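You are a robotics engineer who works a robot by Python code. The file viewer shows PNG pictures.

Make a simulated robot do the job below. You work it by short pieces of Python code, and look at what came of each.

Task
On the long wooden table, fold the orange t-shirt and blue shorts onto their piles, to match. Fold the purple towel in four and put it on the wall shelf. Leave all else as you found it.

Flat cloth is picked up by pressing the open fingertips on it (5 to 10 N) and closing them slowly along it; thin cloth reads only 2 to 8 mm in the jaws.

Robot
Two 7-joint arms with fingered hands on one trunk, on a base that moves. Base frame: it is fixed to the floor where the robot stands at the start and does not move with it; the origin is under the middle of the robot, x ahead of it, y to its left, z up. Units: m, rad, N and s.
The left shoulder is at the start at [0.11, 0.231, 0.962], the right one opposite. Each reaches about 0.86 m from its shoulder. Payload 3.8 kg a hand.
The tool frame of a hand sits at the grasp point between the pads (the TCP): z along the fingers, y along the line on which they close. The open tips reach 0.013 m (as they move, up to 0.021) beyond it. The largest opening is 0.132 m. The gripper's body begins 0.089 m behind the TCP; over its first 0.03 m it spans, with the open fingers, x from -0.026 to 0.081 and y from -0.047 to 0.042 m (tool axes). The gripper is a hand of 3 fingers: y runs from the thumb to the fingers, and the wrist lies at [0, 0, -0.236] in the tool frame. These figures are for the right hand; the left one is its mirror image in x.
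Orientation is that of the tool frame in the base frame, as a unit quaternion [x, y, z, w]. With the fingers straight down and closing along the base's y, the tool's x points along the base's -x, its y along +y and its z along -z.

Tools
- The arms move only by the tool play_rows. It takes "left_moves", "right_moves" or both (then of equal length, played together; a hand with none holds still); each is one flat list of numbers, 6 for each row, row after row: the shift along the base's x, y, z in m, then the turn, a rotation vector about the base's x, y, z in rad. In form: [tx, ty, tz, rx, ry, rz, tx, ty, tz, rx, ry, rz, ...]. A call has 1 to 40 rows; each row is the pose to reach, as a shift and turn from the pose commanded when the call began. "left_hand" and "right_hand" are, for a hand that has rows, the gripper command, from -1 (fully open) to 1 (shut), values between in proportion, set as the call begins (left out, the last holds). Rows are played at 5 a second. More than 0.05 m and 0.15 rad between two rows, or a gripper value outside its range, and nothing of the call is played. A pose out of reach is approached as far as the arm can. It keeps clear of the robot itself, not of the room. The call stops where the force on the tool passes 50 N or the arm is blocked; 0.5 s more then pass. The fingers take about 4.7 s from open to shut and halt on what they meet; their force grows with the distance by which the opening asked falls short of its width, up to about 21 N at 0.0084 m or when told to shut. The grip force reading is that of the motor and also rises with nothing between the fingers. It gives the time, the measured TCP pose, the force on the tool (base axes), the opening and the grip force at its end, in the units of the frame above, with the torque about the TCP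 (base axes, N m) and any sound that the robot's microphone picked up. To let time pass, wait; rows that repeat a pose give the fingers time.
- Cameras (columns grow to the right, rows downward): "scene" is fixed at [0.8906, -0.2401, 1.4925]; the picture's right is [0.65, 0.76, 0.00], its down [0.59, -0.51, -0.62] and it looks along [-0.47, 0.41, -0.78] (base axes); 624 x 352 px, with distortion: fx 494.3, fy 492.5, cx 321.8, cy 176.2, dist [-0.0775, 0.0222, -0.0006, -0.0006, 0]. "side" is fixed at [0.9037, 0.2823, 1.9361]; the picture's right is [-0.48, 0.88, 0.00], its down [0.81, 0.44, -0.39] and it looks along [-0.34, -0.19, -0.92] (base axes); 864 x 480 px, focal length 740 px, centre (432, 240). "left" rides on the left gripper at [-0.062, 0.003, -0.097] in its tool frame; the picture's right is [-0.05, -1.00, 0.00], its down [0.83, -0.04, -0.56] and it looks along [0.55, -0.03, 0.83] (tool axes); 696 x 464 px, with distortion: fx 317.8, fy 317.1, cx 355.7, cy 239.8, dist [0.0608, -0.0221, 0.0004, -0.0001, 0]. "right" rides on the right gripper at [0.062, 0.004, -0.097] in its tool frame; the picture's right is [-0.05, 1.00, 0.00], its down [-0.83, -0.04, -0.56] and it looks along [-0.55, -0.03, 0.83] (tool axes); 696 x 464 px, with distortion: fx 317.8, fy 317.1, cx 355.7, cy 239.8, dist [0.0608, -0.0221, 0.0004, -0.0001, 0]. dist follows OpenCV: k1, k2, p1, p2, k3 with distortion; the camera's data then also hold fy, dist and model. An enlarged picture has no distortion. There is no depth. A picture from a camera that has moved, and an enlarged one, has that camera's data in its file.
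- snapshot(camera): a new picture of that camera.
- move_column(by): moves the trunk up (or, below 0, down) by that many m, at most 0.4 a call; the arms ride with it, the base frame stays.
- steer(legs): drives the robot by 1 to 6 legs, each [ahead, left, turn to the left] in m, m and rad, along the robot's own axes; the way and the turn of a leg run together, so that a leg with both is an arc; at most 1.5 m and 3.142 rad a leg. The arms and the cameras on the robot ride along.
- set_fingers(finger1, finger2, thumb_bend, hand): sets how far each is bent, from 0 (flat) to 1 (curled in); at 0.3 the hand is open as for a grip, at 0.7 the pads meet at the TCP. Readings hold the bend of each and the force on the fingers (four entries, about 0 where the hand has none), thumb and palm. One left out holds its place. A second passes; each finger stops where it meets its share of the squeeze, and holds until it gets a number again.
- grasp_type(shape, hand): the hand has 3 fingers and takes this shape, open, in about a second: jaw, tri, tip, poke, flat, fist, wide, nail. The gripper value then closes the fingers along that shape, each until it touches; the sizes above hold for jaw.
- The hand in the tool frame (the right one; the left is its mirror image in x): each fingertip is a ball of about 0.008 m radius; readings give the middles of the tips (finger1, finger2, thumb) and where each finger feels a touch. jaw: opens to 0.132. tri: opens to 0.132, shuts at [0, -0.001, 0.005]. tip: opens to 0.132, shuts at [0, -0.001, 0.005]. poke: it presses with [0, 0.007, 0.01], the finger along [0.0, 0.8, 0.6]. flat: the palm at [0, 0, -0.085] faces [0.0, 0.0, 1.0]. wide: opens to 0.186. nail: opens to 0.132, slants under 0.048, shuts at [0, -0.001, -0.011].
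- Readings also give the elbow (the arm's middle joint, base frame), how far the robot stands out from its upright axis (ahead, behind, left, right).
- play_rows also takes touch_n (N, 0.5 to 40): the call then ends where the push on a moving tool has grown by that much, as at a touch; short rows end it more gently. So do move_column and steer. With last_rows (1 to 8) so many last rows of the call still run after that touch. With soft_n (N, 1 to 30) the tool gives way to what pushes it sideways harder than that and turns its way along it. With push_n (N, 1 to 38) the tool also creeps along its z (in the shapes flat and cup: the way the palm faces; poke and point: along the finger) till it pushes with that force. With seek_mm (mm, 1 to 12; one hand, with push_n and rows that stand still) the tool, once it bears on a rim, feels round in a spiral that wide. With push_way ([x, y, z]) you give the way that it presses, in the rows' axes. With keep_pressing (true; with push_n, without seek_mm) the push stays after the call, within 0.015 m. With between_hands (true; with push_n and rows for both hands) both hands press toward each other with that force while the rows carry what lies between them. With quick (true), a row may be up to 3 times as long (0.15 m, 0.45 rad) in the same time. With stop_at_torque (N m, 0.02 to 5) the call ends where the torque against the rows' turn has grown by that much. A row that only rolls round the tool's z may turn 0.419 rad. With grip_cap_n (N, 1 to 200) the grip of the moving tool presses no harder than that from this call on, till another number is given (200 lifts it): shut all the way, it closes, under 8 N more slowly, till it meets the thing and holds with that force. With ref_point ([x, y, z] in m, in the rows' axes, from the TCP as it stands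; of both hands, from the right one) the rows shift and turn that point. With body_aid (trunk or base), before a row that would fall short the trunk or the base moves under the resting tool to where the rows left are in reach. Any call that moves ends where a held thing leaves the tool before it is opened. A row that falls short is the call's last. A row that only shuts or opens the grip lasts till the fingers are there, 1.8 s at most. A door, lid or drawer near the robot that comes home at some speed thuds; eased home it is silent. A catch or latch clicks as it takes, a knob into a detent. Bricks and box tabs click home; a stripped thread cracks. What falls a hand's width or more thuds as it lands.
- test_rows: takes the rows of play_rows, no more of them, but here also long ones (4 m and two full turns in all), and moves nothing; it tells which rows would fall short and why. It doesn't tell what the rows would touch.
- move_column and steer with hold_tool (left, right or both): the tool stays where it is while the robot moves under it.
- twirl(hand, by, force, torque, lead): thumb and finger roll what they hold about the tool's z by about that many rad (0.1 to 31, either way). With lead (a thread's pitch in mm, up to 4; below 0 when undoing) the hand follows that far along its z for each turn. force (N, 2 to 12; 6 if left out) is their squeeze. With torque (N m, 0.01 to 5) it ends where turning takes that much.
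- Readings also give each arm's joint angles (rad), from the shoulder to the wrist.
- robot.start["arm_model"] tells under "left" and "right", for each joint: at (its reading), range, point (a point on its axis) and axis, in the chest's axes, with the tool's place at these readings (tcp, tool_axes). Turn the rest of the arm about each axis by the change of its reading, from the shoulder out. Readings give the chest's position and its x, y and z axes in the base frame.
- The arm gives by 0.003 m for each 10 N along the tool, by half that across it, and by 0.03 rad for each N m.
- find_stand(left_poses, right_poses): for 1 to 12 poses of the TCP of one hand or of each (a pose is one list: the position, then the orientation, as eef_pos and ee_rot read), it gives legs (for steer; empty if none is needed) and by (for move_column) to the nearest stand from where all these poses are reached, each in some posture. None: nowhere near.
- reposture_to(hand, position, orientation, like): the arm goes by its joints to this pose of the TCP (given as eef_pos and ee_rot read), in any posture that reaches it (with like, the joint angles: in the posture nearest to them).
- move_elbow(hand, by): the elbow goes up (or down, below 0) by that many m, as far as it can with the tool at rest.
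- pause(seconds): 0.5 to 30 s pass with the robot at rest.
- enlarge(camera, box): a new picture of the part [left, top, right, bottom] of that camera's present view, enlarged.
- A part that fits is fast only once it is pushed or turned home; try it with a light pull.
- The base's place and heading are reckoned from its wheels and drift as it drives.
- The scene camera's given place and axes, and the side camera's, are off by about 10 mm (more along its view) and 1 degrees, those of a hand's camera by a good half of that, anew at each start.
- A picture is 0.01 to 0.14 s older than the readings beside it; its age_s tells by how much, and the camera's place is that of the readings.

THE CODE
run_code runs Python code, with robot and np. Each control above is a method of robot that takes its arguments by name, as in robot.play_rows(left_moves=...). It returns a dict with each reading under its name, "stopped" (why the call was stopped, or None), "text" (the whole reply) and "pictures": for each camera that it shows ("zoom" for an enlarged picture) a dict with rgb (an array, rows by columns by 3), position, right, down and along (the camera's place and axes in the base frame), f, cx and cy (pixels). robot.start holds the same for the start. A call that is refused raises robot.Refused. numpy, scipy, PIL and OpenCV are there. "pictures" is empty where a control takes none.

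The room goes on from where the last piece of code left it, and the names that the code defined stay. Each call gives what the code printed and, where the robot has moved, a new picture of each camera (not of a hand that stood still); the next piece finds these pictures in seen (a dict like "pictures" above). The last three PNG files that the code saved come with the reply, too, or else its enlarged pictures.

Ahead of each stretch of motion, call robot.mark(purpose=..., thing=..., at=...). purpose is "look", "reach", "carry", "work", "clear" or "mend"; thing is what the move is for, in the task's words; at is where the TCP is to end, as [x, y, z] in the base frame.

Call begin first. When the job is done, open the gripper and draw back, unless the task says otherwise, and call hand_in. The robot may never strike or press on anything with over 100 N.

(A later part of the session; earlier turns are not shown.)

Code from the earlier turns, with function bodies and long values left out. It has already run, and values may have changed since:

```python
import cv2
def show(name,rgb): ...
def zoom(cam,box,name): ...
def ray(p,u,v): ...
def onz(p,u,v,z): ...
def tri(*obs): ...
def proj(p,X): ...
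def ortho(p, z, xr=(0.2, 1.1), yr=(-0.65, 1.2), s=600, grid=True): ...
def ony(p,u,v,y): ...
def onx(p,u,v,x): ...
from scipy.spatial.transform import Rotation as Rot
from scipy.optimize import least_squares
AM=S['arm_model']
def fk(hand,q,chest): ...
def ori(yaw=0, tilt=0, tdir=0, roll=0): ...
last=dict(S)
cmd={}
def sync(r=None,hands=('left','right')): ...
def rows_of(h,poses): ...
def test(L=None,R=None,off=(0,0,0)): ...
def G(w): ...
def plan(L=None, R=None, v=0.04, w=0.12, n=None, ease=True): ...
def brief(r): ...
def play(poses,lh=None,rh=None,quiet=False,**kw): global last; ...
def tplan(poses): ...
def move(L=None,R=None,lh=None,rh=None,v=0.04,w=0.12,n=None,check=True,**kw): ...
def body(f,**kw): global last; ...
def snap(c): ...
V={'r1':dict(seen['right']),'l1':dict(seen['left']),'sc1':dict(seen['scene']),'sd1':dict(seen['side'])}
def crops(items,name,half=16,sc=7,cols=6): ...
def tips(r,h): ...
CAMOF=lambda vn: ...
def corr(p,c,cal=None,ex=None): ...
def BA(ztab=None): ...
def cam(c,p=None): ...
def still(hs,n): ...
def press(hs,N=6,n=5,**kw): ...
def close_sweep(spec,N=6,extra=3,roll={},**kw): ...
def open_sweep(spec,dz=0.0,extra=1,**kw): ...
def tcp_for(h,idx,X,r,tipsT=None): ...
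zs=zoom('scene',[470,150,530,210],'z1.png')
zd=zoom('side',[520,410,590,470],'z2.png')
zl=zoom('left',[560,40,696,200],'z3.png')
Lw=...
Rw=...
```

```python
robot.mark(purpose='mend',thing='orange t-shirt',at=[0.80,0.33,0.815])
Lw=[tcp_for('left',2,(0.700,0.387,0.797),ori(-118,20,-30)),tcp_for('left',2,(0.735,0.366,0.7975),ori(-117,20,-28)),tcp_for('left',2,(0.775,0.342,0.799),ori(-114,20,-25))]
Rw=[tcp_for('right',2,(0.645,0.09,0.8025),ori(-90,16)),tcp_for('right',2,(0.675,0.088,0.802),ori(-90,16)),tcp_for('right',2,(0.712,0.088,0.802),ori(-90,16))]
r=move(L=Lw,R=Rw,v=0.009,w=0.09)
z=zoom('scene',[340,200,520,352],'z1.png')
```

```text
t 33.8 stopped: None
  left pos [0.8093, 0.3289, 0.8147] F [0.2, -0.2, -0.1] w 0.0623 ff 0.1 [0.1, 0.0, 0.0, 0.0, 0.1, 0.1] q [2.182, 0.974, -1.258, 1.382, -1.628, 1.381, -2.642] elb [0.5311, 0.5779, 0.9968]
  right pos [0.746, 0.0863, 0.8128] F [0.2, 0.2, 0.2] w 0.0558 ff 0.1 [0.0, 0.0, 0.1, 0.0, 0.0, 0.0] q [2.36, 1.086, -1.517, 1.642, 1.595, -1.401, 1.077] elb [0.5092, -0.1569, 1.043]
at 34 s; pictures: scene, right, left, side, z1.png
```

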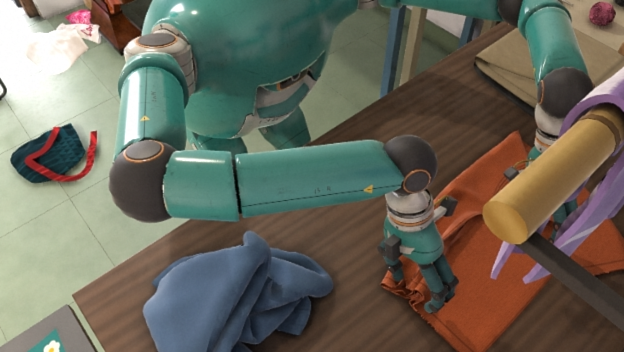

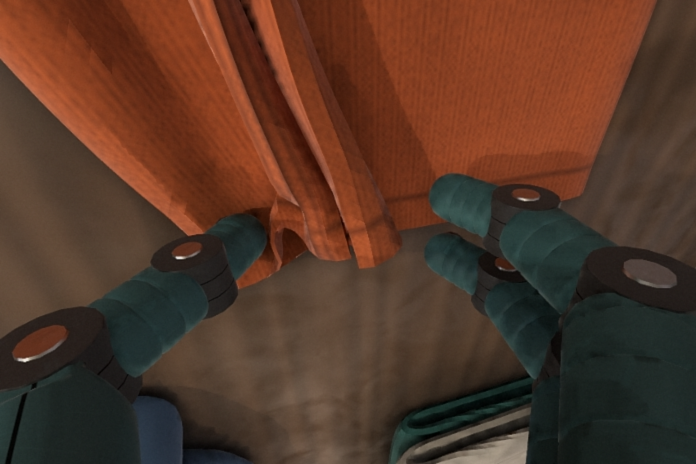

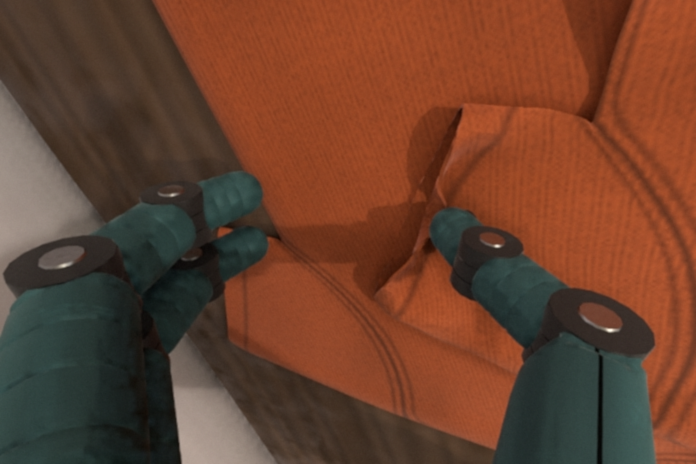

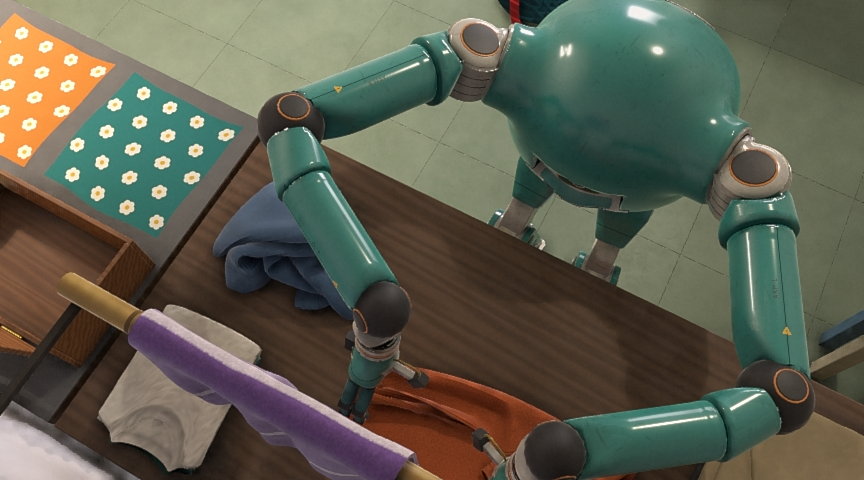

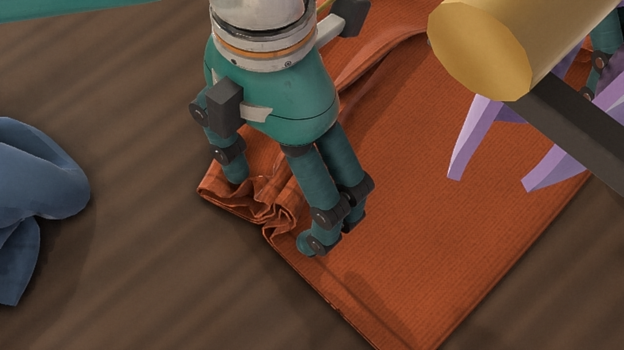

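```python
robot.mark(purpose='mend',thing='orange t-shirt',at=[0.675,0.089,0.812])
Rw=[tcp_for('right',2,(0.675,0.088,0.8012),ori(-90,16)),tcp_for('right',2,(0.641,0.09,0.8012),ori(-90,16))]
r=move(R=Rw,v=0.011,w=0.09)
z=zoom('scene',[340,200,520,352],'z1.png'); z=zoom('right',[180,120,460,320],'z2.png')
```

```text
t 36.0 stopped: None
  left pos [0.8085, 0.3288, 0.8152] F [0.0, 0.0, 0.1] w 0.0623 ff 0.1 [0.0, 0.1, 0.0, 0.1, 0.0, 0.0] q [2.182, 0.976, -1.258, 1.386, -1.628, 1.382, -2.641] elb [0.5311, 0.5779, 0.9968]
  right pos [0.6755, 0.0891, 0.8121] F [0.5, -0.1, 0.8] w 0.0544 ff 0.0 [0.0, 0.1, 0.0, 0.0, 0.0, 0.1] q [2.388, 1.187, -1.511, 1.944, 1.59, -1.415, 1.281] elb [0.4901, -0.1829, 1.0531]
at 36 s; pictures: scene, right, side, z1.png, z2.png
```

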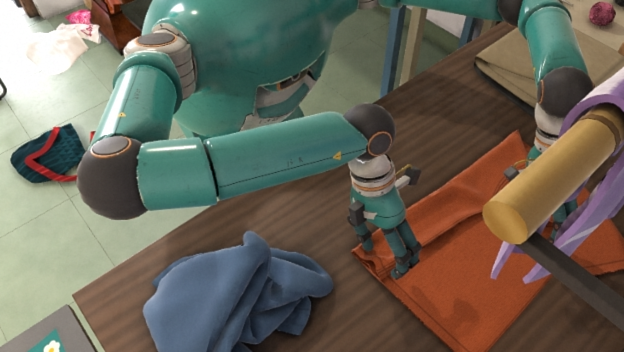

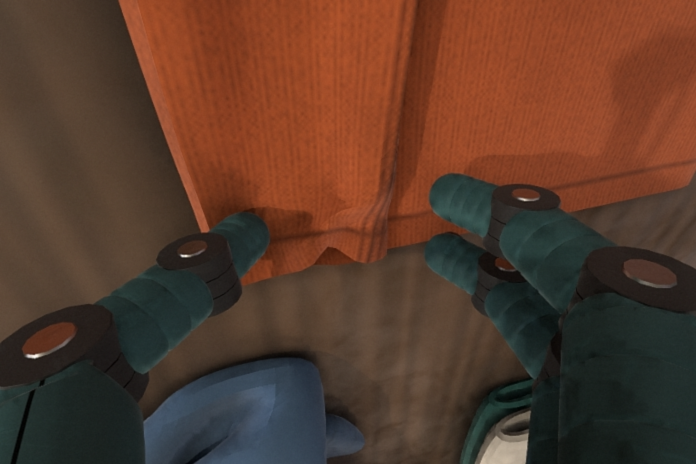

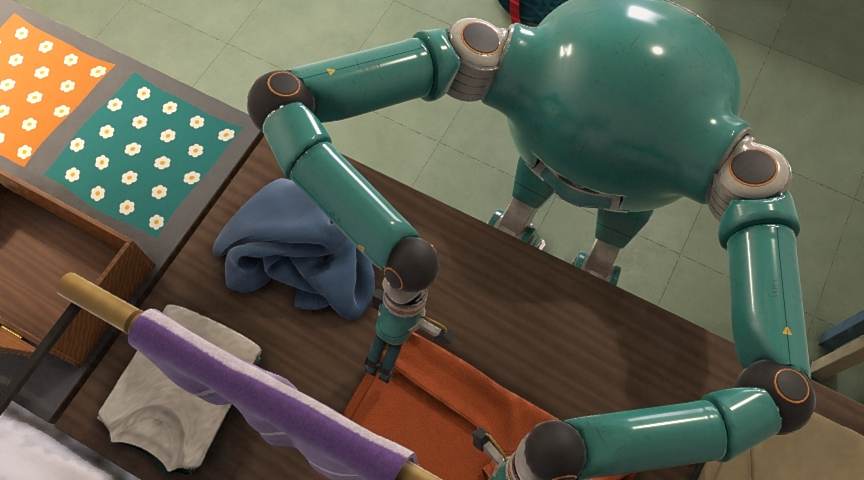

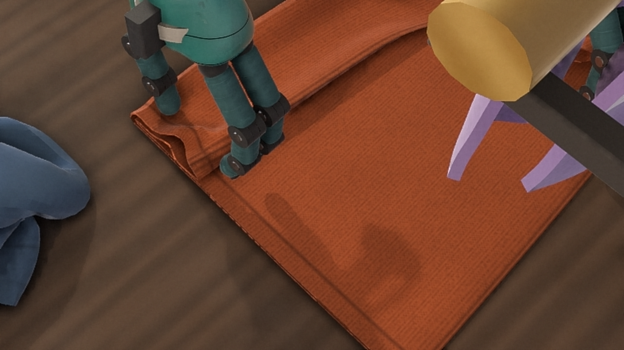

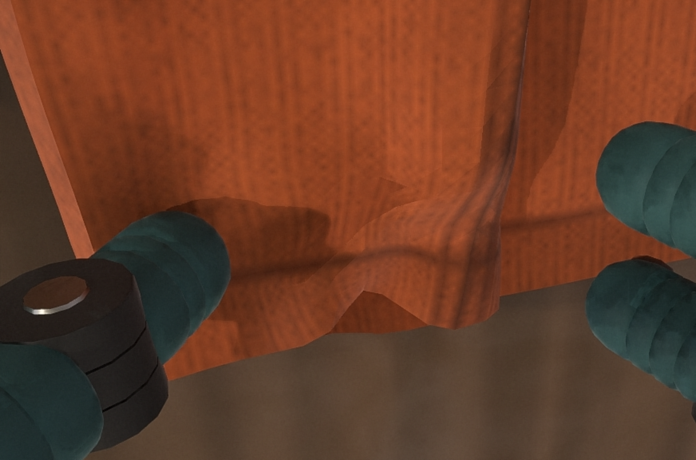

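```python
sil=[(cam('side',V['sd2']),[(510,125),(530,160),(565,195),(610,211),(660,205),(738,90),(715,40),(670,5),(555,8),(525,45)]),
     (cam('scene',V['sc2']),[(168,112),(195,136),(240,137),(300,105),(326,62)]),
     (cam('left',V['l2']),[(560,275),(562,310),(585,220),(625,180)])]
def rs(x):
    out=[]
    for p,uv in sil:
        for u,v in uv:
            o,d=ray(p,u,v); w=x[:3]-o; out.append(np.linalg.norm(w-(w@d)*d)-x[3])
    return np.array(out)
s=least_squares(rs,[0.1,0.22,0.88,0.18]); print(s.x.round(3),rs(s.x).round(3))
RNG={h:np.array(AM[h]['range']) for h in AM}
def chest_now(off=(0,0,0)): return (np.array(last['chest position'])+off,last['chest axes'])
def ik(h,p,r,q0,chest,elbz=None):
    Rm=r.as_matrix()
    def f(q):
        a,Rq,pts=fk(h,q,chest)
        e=list((a-p)*100)+list(Rot.from_matrix(Rq@Rm.T).as_rotvec()*30)+list((q-q0)*0.05)
        if elbz is not None: e.append((pts[3][2]-elbz)*3)
        return np.array(e)
    s=least_squares(f,np.clip(q0,RNG[h][:,0]+.021,RNG[h][:,1]-.021),bounds=(RNG[h][:,0]+.02,RNG[h][:,1]-.02))
    a,Rq,pts=fk(h,s.x,chest); return s.x,np.linalg.norm(a-p),(Rot.from_matrix(Rq@Rm.T)).magnitude(),pts
BOX={'shelf':([0.753,0.382,1.105],[1.02,0.80,1.127]),'bracket':([0.79,0.425,1.094],[1.02,0.45,1.11]),'rail':([0.848,-0.115,1.305],[0.877,0.315,1.34]),
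     'towel':([0.825,-0.025,1.125],[0.89,0.24,1.345]),'wall':([1.014,-2,0],[1.2,2,3]),'railarm1':([0.85,-0.105,1.30],[1.02,-0.09,1.32]),'railarm2':([0.85,0.29,1.30],[1.02,0.305,1.32])}
def spheres(h,p,r,pts):
    S_=[]; wr=p+r.apply([0,0,-0.236]); sx=1 if h=='right' else -1
    for t in np.linspace(0,1,6): S_.append((pts[1]*(1-t)+pts[3]*t,0.052,'upper'))
    for t in np.linspace(0,1,8): S_.append((pts[3]*(1-t)+wr*t,0.045-0.008*t,'fore'))
    for z,rad in((-0.19,0.035),(-0.15,0.035),(-0.115,0.047),(-0.06,0.045)): S_.append((p+r.apply([0,0,z]),rad,'hand'))
    S_.append((p+r.apply([sx*0.066,0,-0.103]),0.02,'cam'))
    return S_
def clear(poses,off=(0,0,0),step=2,elbz={},verbose=True,q0=None):
    ch=chest_now(np.array(off,float)); best={}; SP={}
    for h,X in poses.items():
        q=np.array((q0 or {}).get(h,last[h+'_joint angles'])); SP[h]=[]
        for i in list(range(0,len(X)-1,step))+[len(X)-1]:
            p,r=X[i]; q,e,er,pts=ik(h,np.array(p),r,q,ch,elbz.get(h)); sp=spheres(h,np.array(p),r,pts); SP[h].append(sp)
            best[h,'ikerr']=max(best.get((h,'ikerr'),(0,0)),(round(e+0.1*er,3),i))
            for c,rad,nm in sp:
                for b,(lo,hi) in BOX.items():
                    d=np.linalg.norm(c-np.clip(c,lo,hi))-rad
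                    if d<best.get((h,b),(9,))[0]: best[h,b]=(round(d,3),i,nm)
        if verbose: print(h,'q end',q.round(2),'elbow',pts[3].round(3))
    if len(SP)==2:
        for i,(A,B) in enumerate(zip(SP['left'],SP['right'])):
            for c,rad,nm in A:
                for c2,rad2,nm2 in B:
                    d=np.linalg.norm(c-c2)-rad-rad2
                    if d<best.get(('arms',),(9,))[0]: best['arms',]=(round(d,3),i*step,nm,nm2)
    print({k:v for k,v in best.items() if (v[0]<0.06 and k[-1]!='ikerr') or (k[-1]=='ikerr' and v[0]>0.002)})
    return best
show('o1.png',ortho(cam('left',snap('left')),0.788,xr=(0.6,1.05),yr=(0.2,0.6),s=1800))
show('o2.png',ortho(cam('scene',snap('scene')),0.79,xr=(0.45,1.0),yr=(0.0,0.6),s=1200))
```

```text
[0.065 0.219 0.786 0.201] [ 0.    -0.011 -0.007 -0.002  0.002  0.005 -0.006 -0.011  0.007  0.001
  0.003  0.014 -0.002 -0.003  0.016  0.003  0.003 -0.004 -0.008]
at 36 s; pictures: o1.png, o2.png
```

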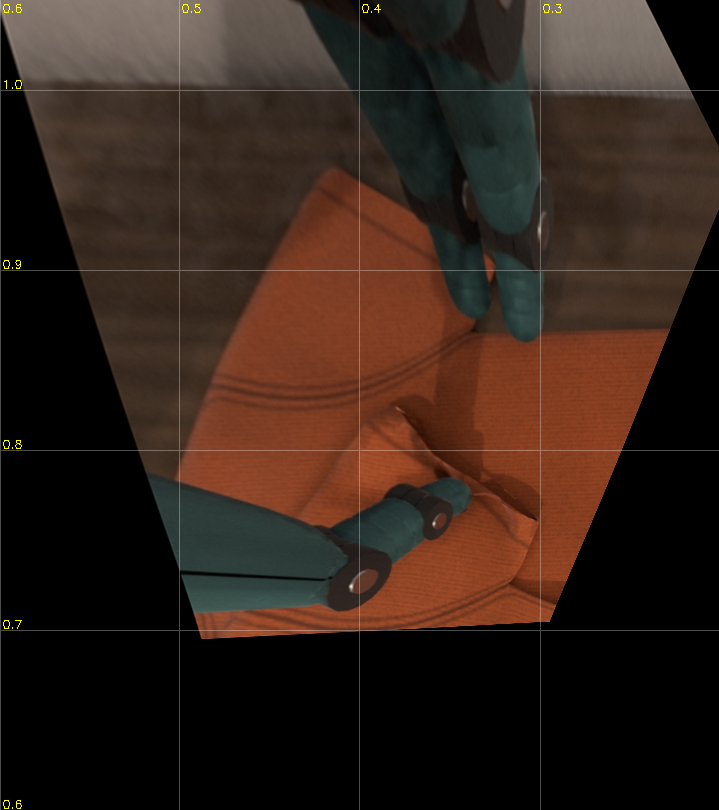

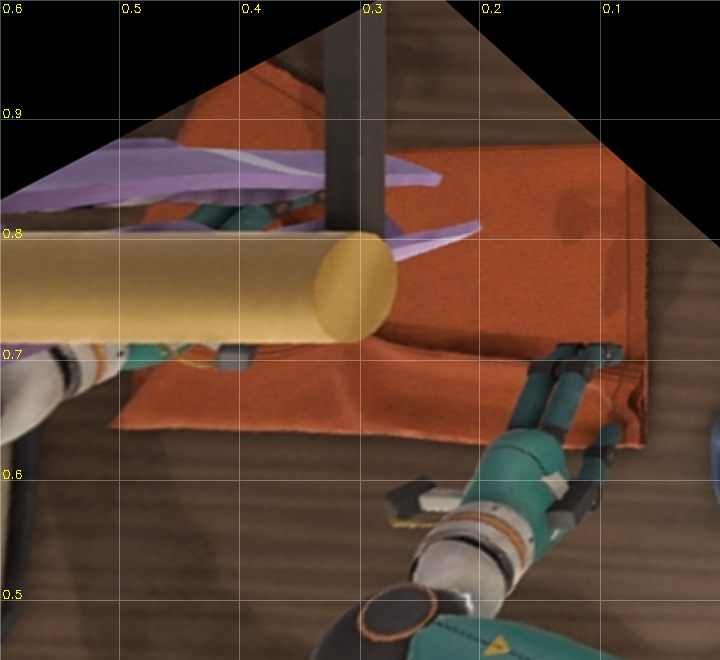

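```python
def orange(im):
    im=im.astype(float); return (im[...,0]>1.7*im[...,1])&(im[...,0]>70)
def edge_profile(p,z,ys,xr=(0.55,1.0),mask=orange):
    out=[]
    for y in ys:
        xs=np.arange(xr[0],xr[1],0.001); uv=proj(p,np.stack([xs,np.full_like(xs,y),np.full_like(xs,z)],1)).astype(np.float32)
        c=cv2.remap(np.ascontiguousarray(p['rgb']),uv[None,:,0],uv[None,:,1],cv2.INTER_LINEAR); m=mask(c)[0]
        out.append((y,round(xs[m][0],3),round(xs[m][-1],3)) if m.any() else (y,))
    return [tuple(round(float(a),3) for a in o) for o in out]
sd=cam('side',snap('side')); sc=cam('scene',snap('scene'))
print(edge_profile(sd,0.793,np.arange(0.08,0.52,0.04)))
print(edge_profile(sc,0.797,np.arange(0.08,0.52,0.04)))
# the pile of shirts
zp=zoom('side',[80,290,280,480],'z1.png')
show('o1.png',ortho(cam('side',zp),0.825,xr=(0.72,1.04),yr=(-0.33,-0.03),s=2000))
```

```text
[(0.08, 0.713, 0.794), (0.12, 0.627, 0.794), (0.16, 0.628, 0.79), (0.2, 0.63, 0.798), (0.24, 0.636, 0.804), (0.28, 0.639, 0.787), (0.32, 0.64, 0.722), (0.36,), (0.4,), (0.44,), (0.48, 0.672, 0.674)]
[(0.08, 0.634, 0.867), (0.12, 0.631, 0.881), (0.16, 0.682, 0.88), (0.2, 0.631, 0.879), (0.24, 0.636, 0.877), (0.28, 0.643, 0.727), (0.32, 0.64, 0.714), (0.36, 0.642, 0.942), (0.4, 0.647, 0.934), (0.44, 0.644, 0.898), (0.48, 0.643, 0.691)]
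at 36 s; pictures: z1.png, o1.png
```

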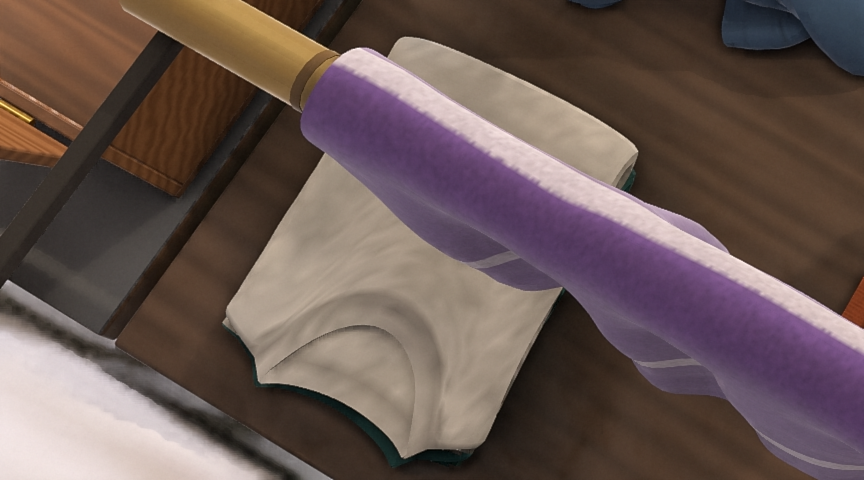

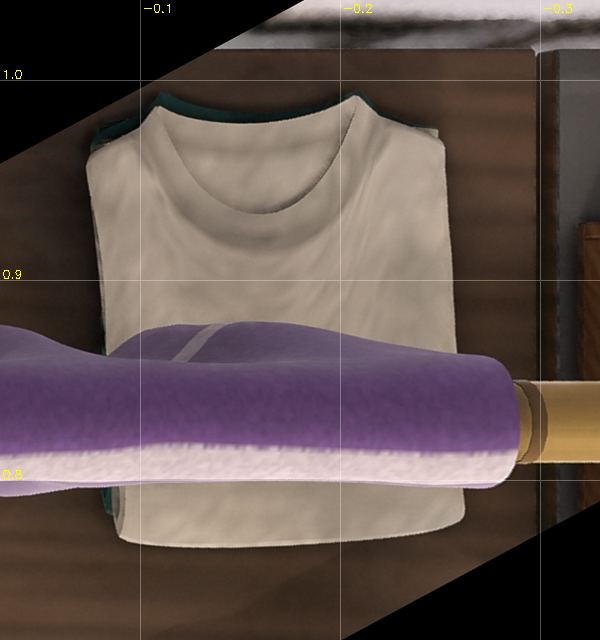

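```python
robot.mark(purpose='mend',thing='orange t-shirt',at=[0.733,0.459,0.80])
Lw=[((0.805,0.335,0.832),ori(-112,22,-20)),((0.75,0.43,0.826),ori(-93,6,0)),((0.733,0.459,0.808),ori(-85,-3,5))]
pl=plan(L=Lw,v=0.022,w=0.1); print(tplan(pl)); b=clear(pl,step=1)
assert min(v[0] for k,v in b.items() if k[-1]!='ikerr')>0.012
r=play(pl,lh=G(0.069))
r=press(('left',),4,5)
```

```text
every row is in reach
left q end [ 2.17  1.16 -1.3   1.37 -1.4   1.72 -2.34] elbow [0.502 0.63  1.006]
{('left', 'shelf'): (np.float64(0.015), 6, 'fore'), ('left', 'bracket'): (np.float64(0.03), 7, 'fore')}
t 38.5 stopped: None
  left pos [0.7332, 0.46, 0.8063] F [0.4, -0.2, 0.1] w 0.0691 ff 0.1 [0.1, 0.1, 0.0, 0.0, 0.0, 0.1] q [2.176, 1.166, -1.309, 1.37, -1.395, 1.712, -2.335] elb [0.502, 0.6311, 1.007]
  right pos [0.6754, 0.089, 0.8124] F [0.4, -0.1, 0.6] w 0.0551 ff 0.1 [0.0, 0.0, 0.0, 0.0, 0.0, 0.0] q [2.389, 1.189, -1.511, 1.944, 1.592, -1.417, 1.279] elb [0.4901, -0.1829, 1.0531]
t 39.9 stopped: None
  left pos [0.733, 0.4599, 0.7984] F [0.2, 0.2, 0.8] w 0.0691 ff 0.2 [0.0, 0.0, 0.0, 0.0, 0.0, 0.1] q [2.162, 1.168, -1.311, 1.382, -1.401, 1.696, -2.332] elb [0.5009, 0.632, 1.0041]
  right pos [0.6752, 0.089, 0.8124] F [0.1, -0.1, 0.4] w 0.0547 ff 0.0 [0.0, 0.0, 0.0, 0.1, 0.0, 0.0] q [2.389, 1.189, -1.511, 1.944, 1.592, -1.417, 1.279] elb [0.4901, -0.1829, 1.0531]
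at 40 s; pictures: scene, left, side
```

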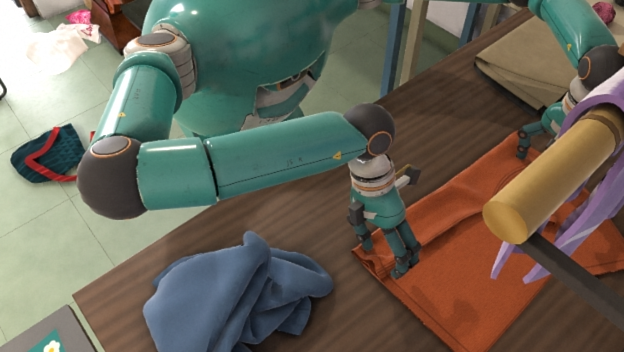

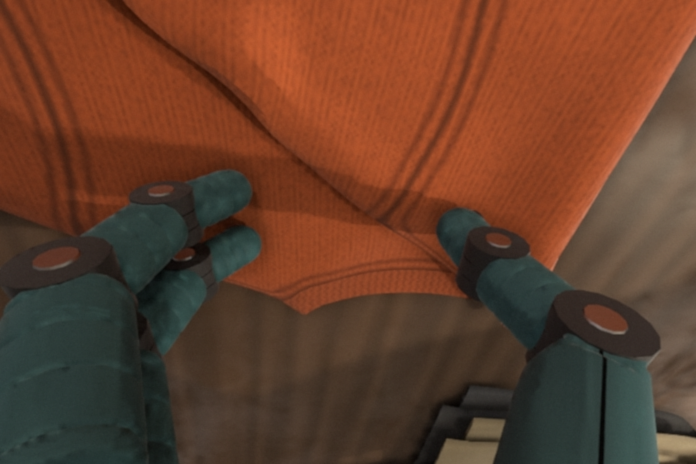

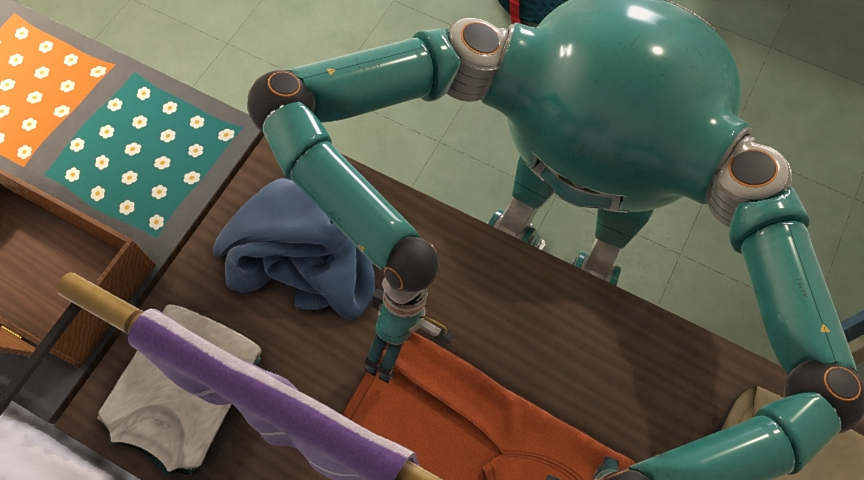

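```python
robot.mark(purpose='mend',thing='orange t-shirt',at=[0.716,0.458,0.795])
r=press(('left',),4,3)
p,rr=cmd['left']; y=rr.apply([0,1,0]); y[2]=0; y/=np.linalg.norm(y)
r=play({'left':[(p-y*min(0.018,0.0028*(i+1)),rr) for i in range(8)]},lh=G(0.105),push_n=4)
sd=cam('side',snap('side')); sc=cam('scene',snap('scene'))
print(edge_profile(sd,0.793,np.arange(0.08,0.52,0.04)))
print(edge_profile(sc,0.797,np.arange(0.08,0.52,0.04)))
```

```text
t 40.8 stopped: None
  left pos [0.7327, 0.4601, 0.7973] F [0.5, -0.3, 2.7] w 0.0688 ff 0.0 [0.1, 0.0, 0.1, 0.1, 0.1, 0.0] q [2.159, 1.171, -1.311, 1.389, -1.405, 1.691, -2.33] elb [0.5009, 0.6332, 1.003]
  right pos [0.6751, 0.0889, 0.8124] F [0.1, -0.1, 0.3] w 0.0558 ff 0.1 [0.1, 0.1, 0.0, 0.0, 0.1, 0.0] q [2.389, 1.189, -1.511, 1.944, 1.592, -1.417, 1.279] elb [0.4901, -0.1829, 1.0531]
t 42.9 stopped: None
  left pos [0.7148, 0.458, 0.7974] F [1.1, -0.2, 3.4] w 0.0767 ff 2.1 [0.0, 0.0, 0.0, 0.0, 0.0, 0.0] q [2.15, 1.216, -1.299, 1.492, -1.396, 1.682, -2.271] elb [0.4919, 0.6451, 1.0041]
  right pos [0.6751, 0.0889, 0.8123] F [0.1, 0.0, 0.5] w 0.0547 ff 0.0 [0.1, 0.1, 0.0, 0.0, 0.0, 0.0] q [2.389, 1.189, -1.511, 1.944, 1.592, -1.417, 1.281] elb [0.4901, -0.1829, 1.0531]
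[(0.08, 0.712, 0.794), (0.12, 0.626, 0.794), (0.16, 0.627, 0.79), (0.2, 0.629, 0.798), (0.24, 0.632, 0.804), (0.28, 0.636, 0.787), (0.32, 0.64, 0.765), (0.36, 0.644, 0.744), (0.4, 0.648, 0.722), (0.44, 0.654, 0.678), (0.48,)]
[(0.08, 0.649, 0.867), (0.12, 0.631, 0.879), (0.16, 0.682, 0.878), (0.2, 0.63, 0.876), (0.24, 0.635, 0.874), (0.28, 0.636, 0.727), (0.32, 0.641, 0.714), (0.36, 0.645, 0.932), (0.4, 0.654, 0.934), (0.44, 0.657, 0.891), (0.48, 0.671, 0.714)]
at 43 s; pictures: scene, left, side
```

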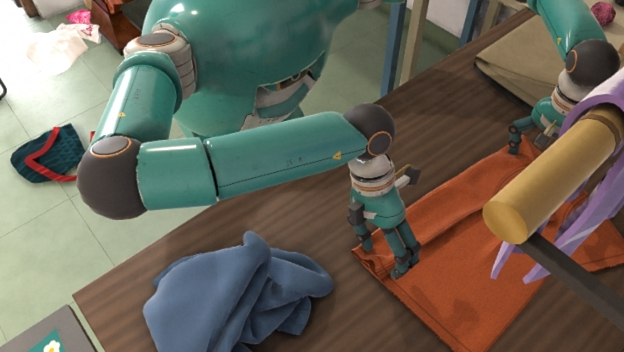

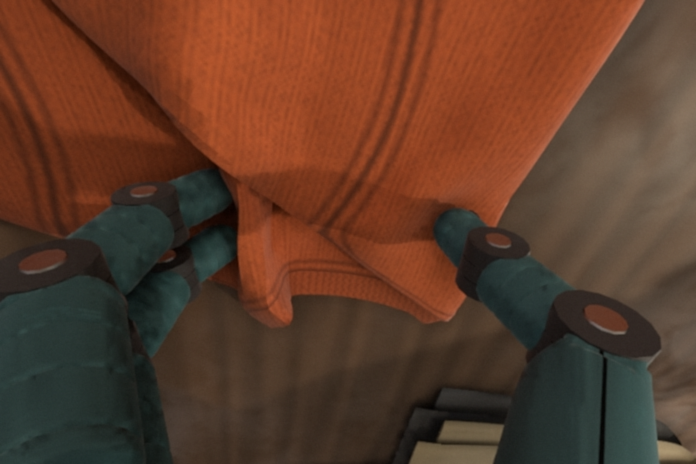

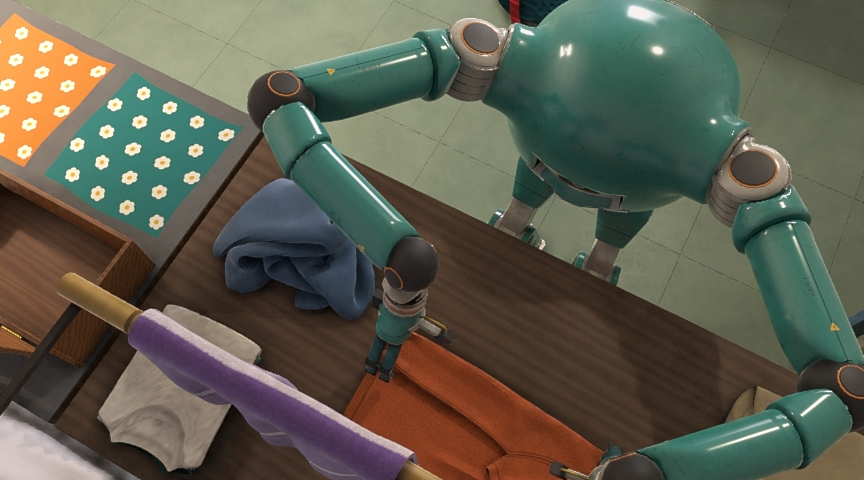

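```python
print(last['text'])
z=zoom('left',[120,100,560,380],'z1.png'); z=zoom('scene',[440,100,560,220],'z2.png')
```

```text
t: 42.9
left_eef_pos: [0.7148, 0.458, 0.7974]
left_ee_rot: [0.674, 0.738, -0.013, -0.014]
left_ft_force: [1.1, -0.2, 3.4]
left_ft_torque: [0.03, -0.16, 0.0]
left_gripper_width: 0.0767
left_finger_force: 2.1
left_shape: jaw
left_bend: [0.45, 0.44, 0.49]
left_finger forces: [0.0, 0.0, 0.0, 0.0, 0.0, 0.0]
left_fingertips: [[-0.0124, 0.049, 0.0055], [0.0122, 0.0493, 0.0063], [-0.0009, -0.0421, 0.0044]]
left_joint angles: [2.15, 1.216, -1.299, 1.492, -1.396, 1.682, -2.271]
left_elbow: [0.4919, 0.6451, 1.0041]
right_eef_pos: [0.6751, 0.0889, 0.8123]
right_ee_rot: [0.699, 0.701, 0.096, 0.099]
right_ft_force: [0.1, 0.0, 0.5]
right_ft_torque: [-0.01, 0.05, 0.0]
right_gripper_width: 0.0547
right_finger_force: 0.0
right_shape: jaw
right_bend: [0.53, 0.53, 0.54]
right_finger forces: [0.1, 0.1, 0.0, 0.0, 0.0, 0.0]
right_fingertips: [[0.0122, 0.0357, 0.006], [-0.0119, 0.0352, 0.0057], [-0.0004, -0.0365, 0.0041]]
right_joint angles: [2.389, 1.189, -1.511, 1.944, 1.592, -1.417, 1.281]
right_elbow: [0.4901, -0.1829, 1.0531]
left joints allow a turn about the tool's z of: [0.698, -5.236]
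trunk travel left (down, up): [-0.244, 0.238]
robot x, y, heading: [0.1214, 0.2259, -0.002]
stands out: [0.67, 0.3, 0.49, 0.47]
chest position: [0.1863, 0.222, 0.9501]
chest axes: [[0.8128, -0.002, -0.5825], [0.0025, 1.0, 0.0001], [0.5825, -0.0015, 0.8128]]
at 43 s; pictures: z1.png, z2.png
```

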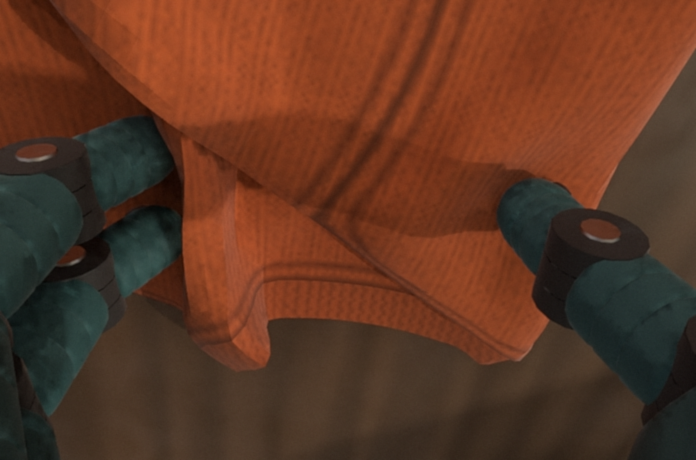

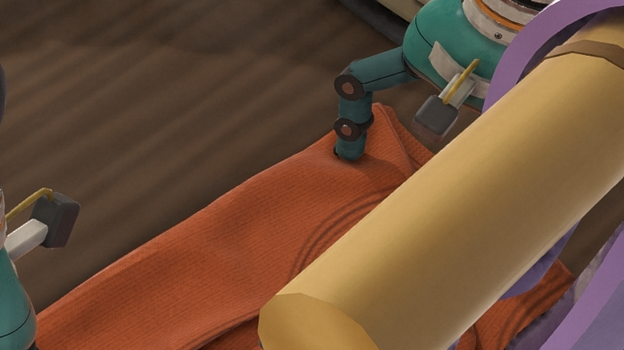

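```python
def tipsw(h,w):
    s=1 if h=='right' else -1
    return [[0.012*s,w/2+0.0077,0.005],[-0.012*s,w/2+0.0077,0.005],[0,-w/2-0.009,0.0038]]
robot.mark(purpose='mend',thing='orange t-shirt',at=[0.665,0.44,0.808])
pl_,rl=cmd['left']; pr,rr=cmd['right']
Lw=[(pl_+[-0.002,0,0.016],rl),((0.69,0.445,0.826),ori(-90,-4)),tcp_for('left',[0,1],(0.688,0.435,0.806),ori(-90,-12),tipsw('left',0.036))]
Rw=[(pr+[0,0,0.014],rr),((0.65,0.098,0.83),ori(-90,2)),tcp_for('right',[0,1],(0.660,0.105,0.807),ori(-90,-12),tipsw('right',0.036))]
pl=plan(L=Lw[:1],R=Rw[:1],n=3); r=play(pl,lh=G(0.08),quiet=True)
pl=plan(L=Lw[1:],R=Rw[1:],v=0.012,w=0.07); print(tplan(pl)); b=clear(pl,step=1)
r=play(pl,lh=G(0.036),rh=G(0.036))
```

```text
every row is in reach
left q end [ 2.18  1.19 -1.28  1.53 -1.25  1.82 -2.26] elbow [0.496 0.638 1.01 ]
right q end [ 2.36  1.03 -1.48  1.6   2.02 -1.67  1.08] elbow [ 0.517 -0.142  1.042]
{('left', 'shelf'): (np.float64(0.024), 2, 'fore'), ('left', 'bracket'): (np.float64(0.045), 0, 'fore')}
t 46.4 stopped: None
  left pos [0.6631, 0.436, 0.8142] F [0.0, 0.0, 0.1] w 0.0356 ff 0.0 [0.0, 0.1, 0.0, 0.0, 0.1, 0.0] q [2.168, 1.187, -1.274, 1.522, -1.244, 1.831, -2.267] elb [0.4979, 0.6372, 1.0068]
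  right pos [0.6354, 0.1046, 0.8137] F [0.0, 0.1, -0.5] w 0.0364 ff 0.0 [0.0, 0.0, 0.0, 0.0, 0.0, 0.0] q [2.36, 1.035, -1.491, 1.602, 2.023, -1.656, 1.07] elb [0.5172, -0.142, 1.042]
at 46 s; pictures: scene, right, left, side
```

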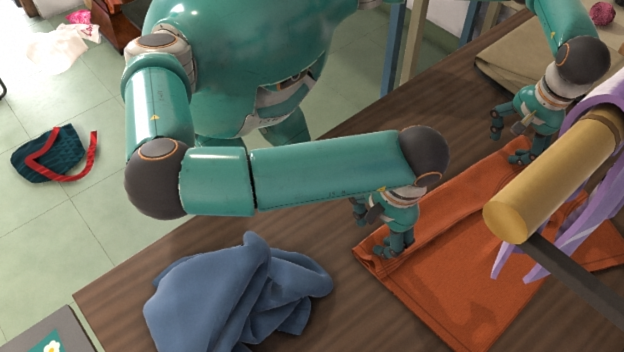

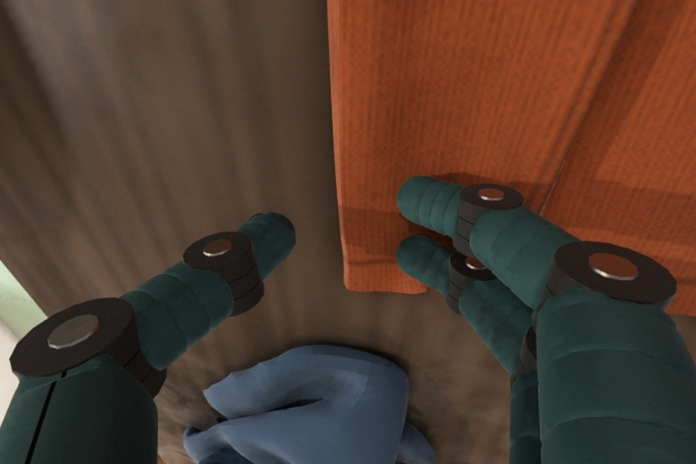

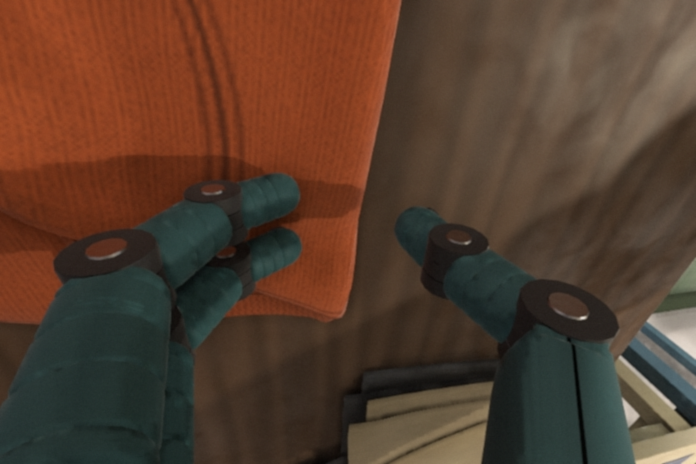

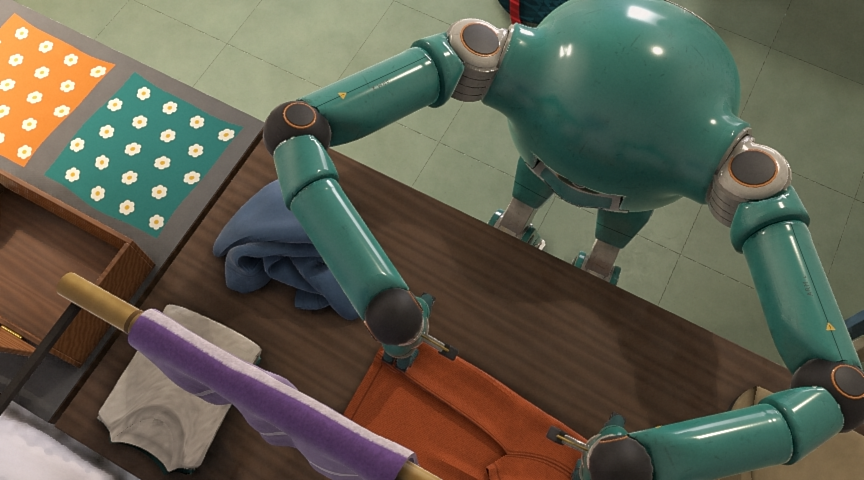

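```python
robot.mark(purpose='work',thing='orange t-shirt',at=[0.49,0.44,0.805])
pl_,rl=cmd['left']; pr,rr=cmd['right']
r=move(L=[(pl_+[0,0,-0.005],rl)],R=[(pr+[0,0,-0.003],rr)],n=2,quiet=True)
r=press(('left','right'),3,5)
pl_,rl=cmd['left']; pr,rr=cmd['right']
pl=plan(L=[(pl_+[-0.04,0.002,0],rl),(pl_+[-0.172,0.006,0],rl)],R=[(pr+[-0.006,0,0],rr),(pr+[-0.135,0,0],rr)],v=0.014)
print(tplan(pl))
r=play(pl,push_n=3)
show('o1.png',ortho(cam('scene',snap('scene')),0.79,xr=(0.4,0.95),yr=(0.0,0.6),s=1200))
show('o2.png',ortho(cam('side',snap('side')),0.79,xr=(0.4,0.95),yr=(0.0,0.6),s=1200))
```

```text
t 48.6 stopped: None
  left pos [0.6617, 0.4355, 0.8037] F [0.4, -0.3, 0.3] w 0.0356 ff 0.2 [0.1, 0.0, 0.0, 0.1, 0.0, 0.0] q [2.147, 1.19, -1.276, 1.539, -1.255, 1.81, -2.264] elb [0.497, 0.6391, 1.0021]
  right pos [0.6343, 0.1047, 0.806] F [0.9, -0.2, 2.4] w 0.0367 ff 0.1 [0.1, 0.0, 0.1, 0.1, 0.0, 0.1] q [2.346, 1.037, -1.492, 1.616, 2.011, -1.641, 1.075] elb [0.517, -0.144, 1.0381]
every row is in reach
t 52.3 stopped: None
  left pos [0.4896, 0.4416, 0.8003] F [0.2, -0.1, 0.0] w 0.0364 ff 0.1 [0.1, 0.1, 0.0, 0.1, 0.1, 0.0] q [2.059, 1.522, -1.147, 2.265, -1.1, 1.676, -1.88] elb [0.4199, 0.7141, 1.0131]
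  right pos [0.4994, 0.1047, 0.8063] F [1.1, 0.1, 1.0] w 0.0356 ff 0.2 [0.0, 0.0, 0.0, 0.0, 0.1, 0.0] q [2.356, 1.201, -1.415, 2.162, 2.066, -1.532, 1.452] elb [0.489, -0.1878, 1.0481]
at 52 s; pictures: scene, right, left, side, o1.png, o2.png
```

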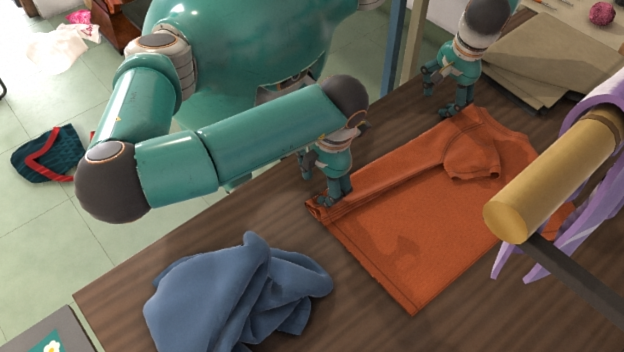

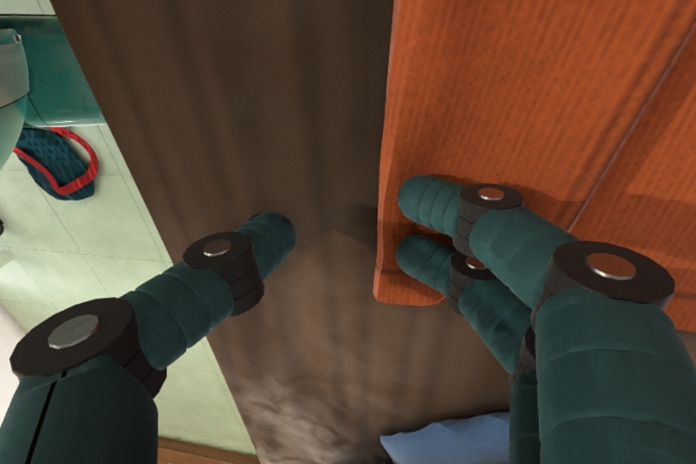

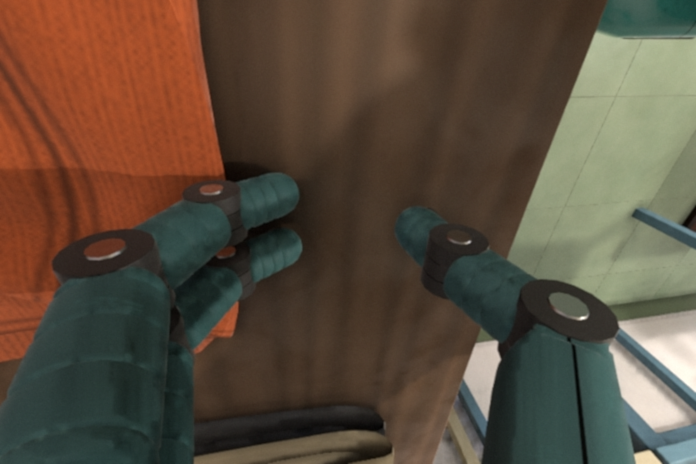

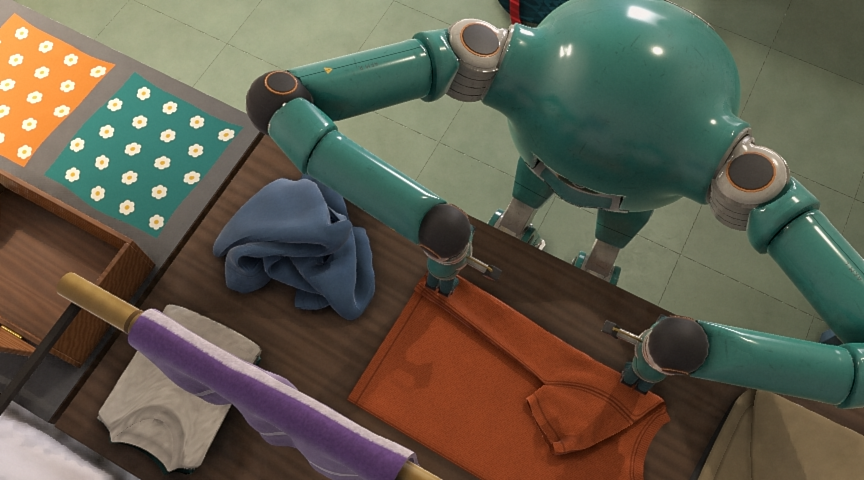

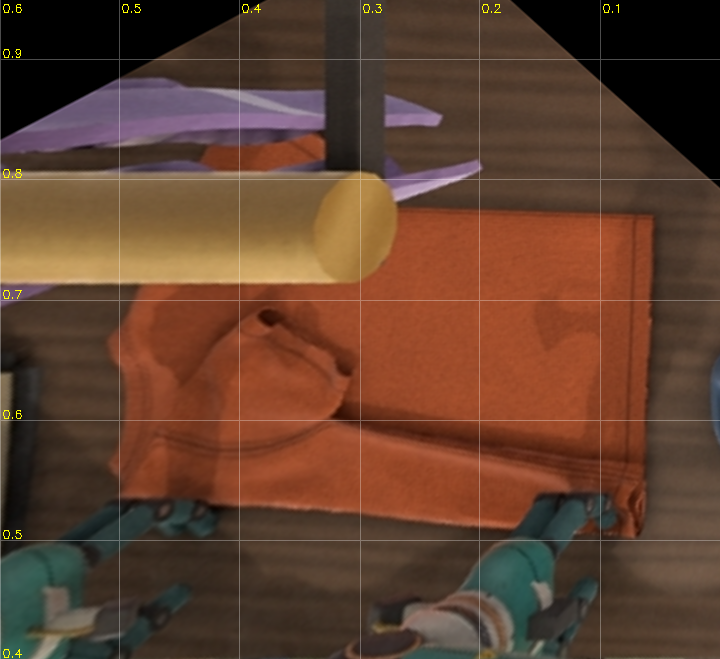

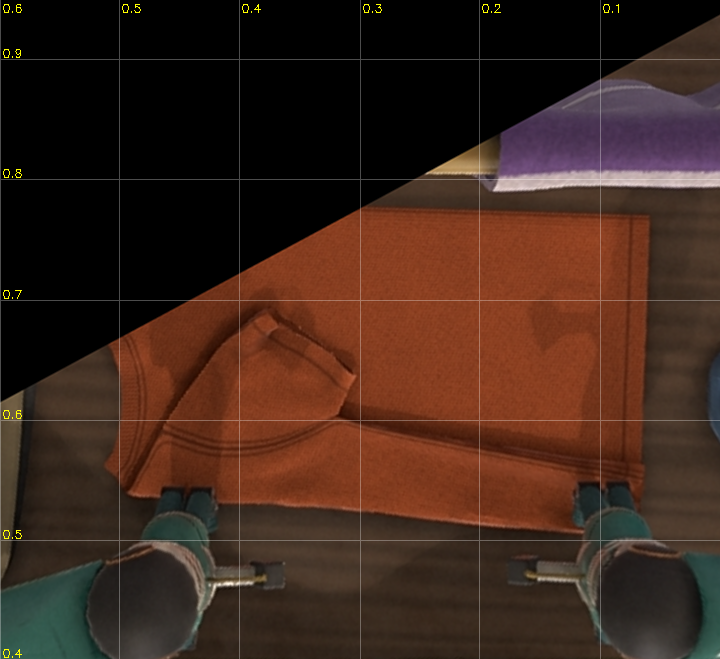

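```python
robot.mark(purpose='reach',thing='orange t-shirt',at=[0.82,0.375,0.83])
r=move(L=[((0.487,0.44,0.83),ori(-90,-10)),((0.56,0.42,0.86),ori(-100,0))],R=[((0.499,0.105,0.83),ori(-90,-10)),((0.57,0.11,0.86),ori(-90,0))],lh=G(0.032),rh=G(0.032),v=0.03,quiet=True)
r=body(robot.steer,legs=[[0.055,-0.02,0]])
pl=plan(L=[((0.74,0.385,0.85),ori(-115,8,40)),((0.822,0.372,0.825),ori(-122,6,58))],R=[((0.70,0.085,0.85),ori(-90)),((0.746,0.083,0.828),ori(-90))],v=0.03)
print(tplan(pl)); b=clear(pl,step=1)
```

```text
t 55.0 stopped: None
  left pos [0.6153, 0.4004, 0.8594] F [0.4, 0.1, 0.1] w 0.0313 ff 0.1 [0.0, 0.0, 0.0, 0.0, 0.0, 0.0] q [2.182, 1.414, -1.073, 2.117, -1.208, 1.763, -2.053] elb [0.5009, 0.6692, 1.029]
  right pos [0.6252, 0.0901, 0.8585] F [0.1, 0.4, -0.5] w 0.032 ff 0.0 [0.1, 0.0, 0.0, 0.0, 0.0, 0.1] q [2.438, 1.173, -1.363, 2.009, 1.963, -1.621, 1.382] elb [0.543, -0.196, 1.0691]
  base [0.1771, 0.2021, -0.007] chest [0.2418, 0.2021, 0.9502] [[0.8126, -0.0015, -0.5829], [0.0019, 1.0, 0.0002], [0.5829, -0.0013, 0.8126]] travel [-0.245, 0.237] out [0.51, 0.3, 0.53, 0.46]
every row is in reach
left q end [ 2.22  0.94 -1.24  1.26 -1.58  1.77 -2.89] elbow [0.59  0.547 1.005]
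right q end [ 2.35  1.03 -1.43  1.56  1.83 -1.62  1.05] elbow [ 0.573 -0.16   1.042]
{('left', 'shelf'): (np.float64(-0.002), 5, 'fore'), ('left', 'bracket'): (np.float64(0.024), 7, 'fore')}
at 55 s; pictures: scene, right, left, side
```

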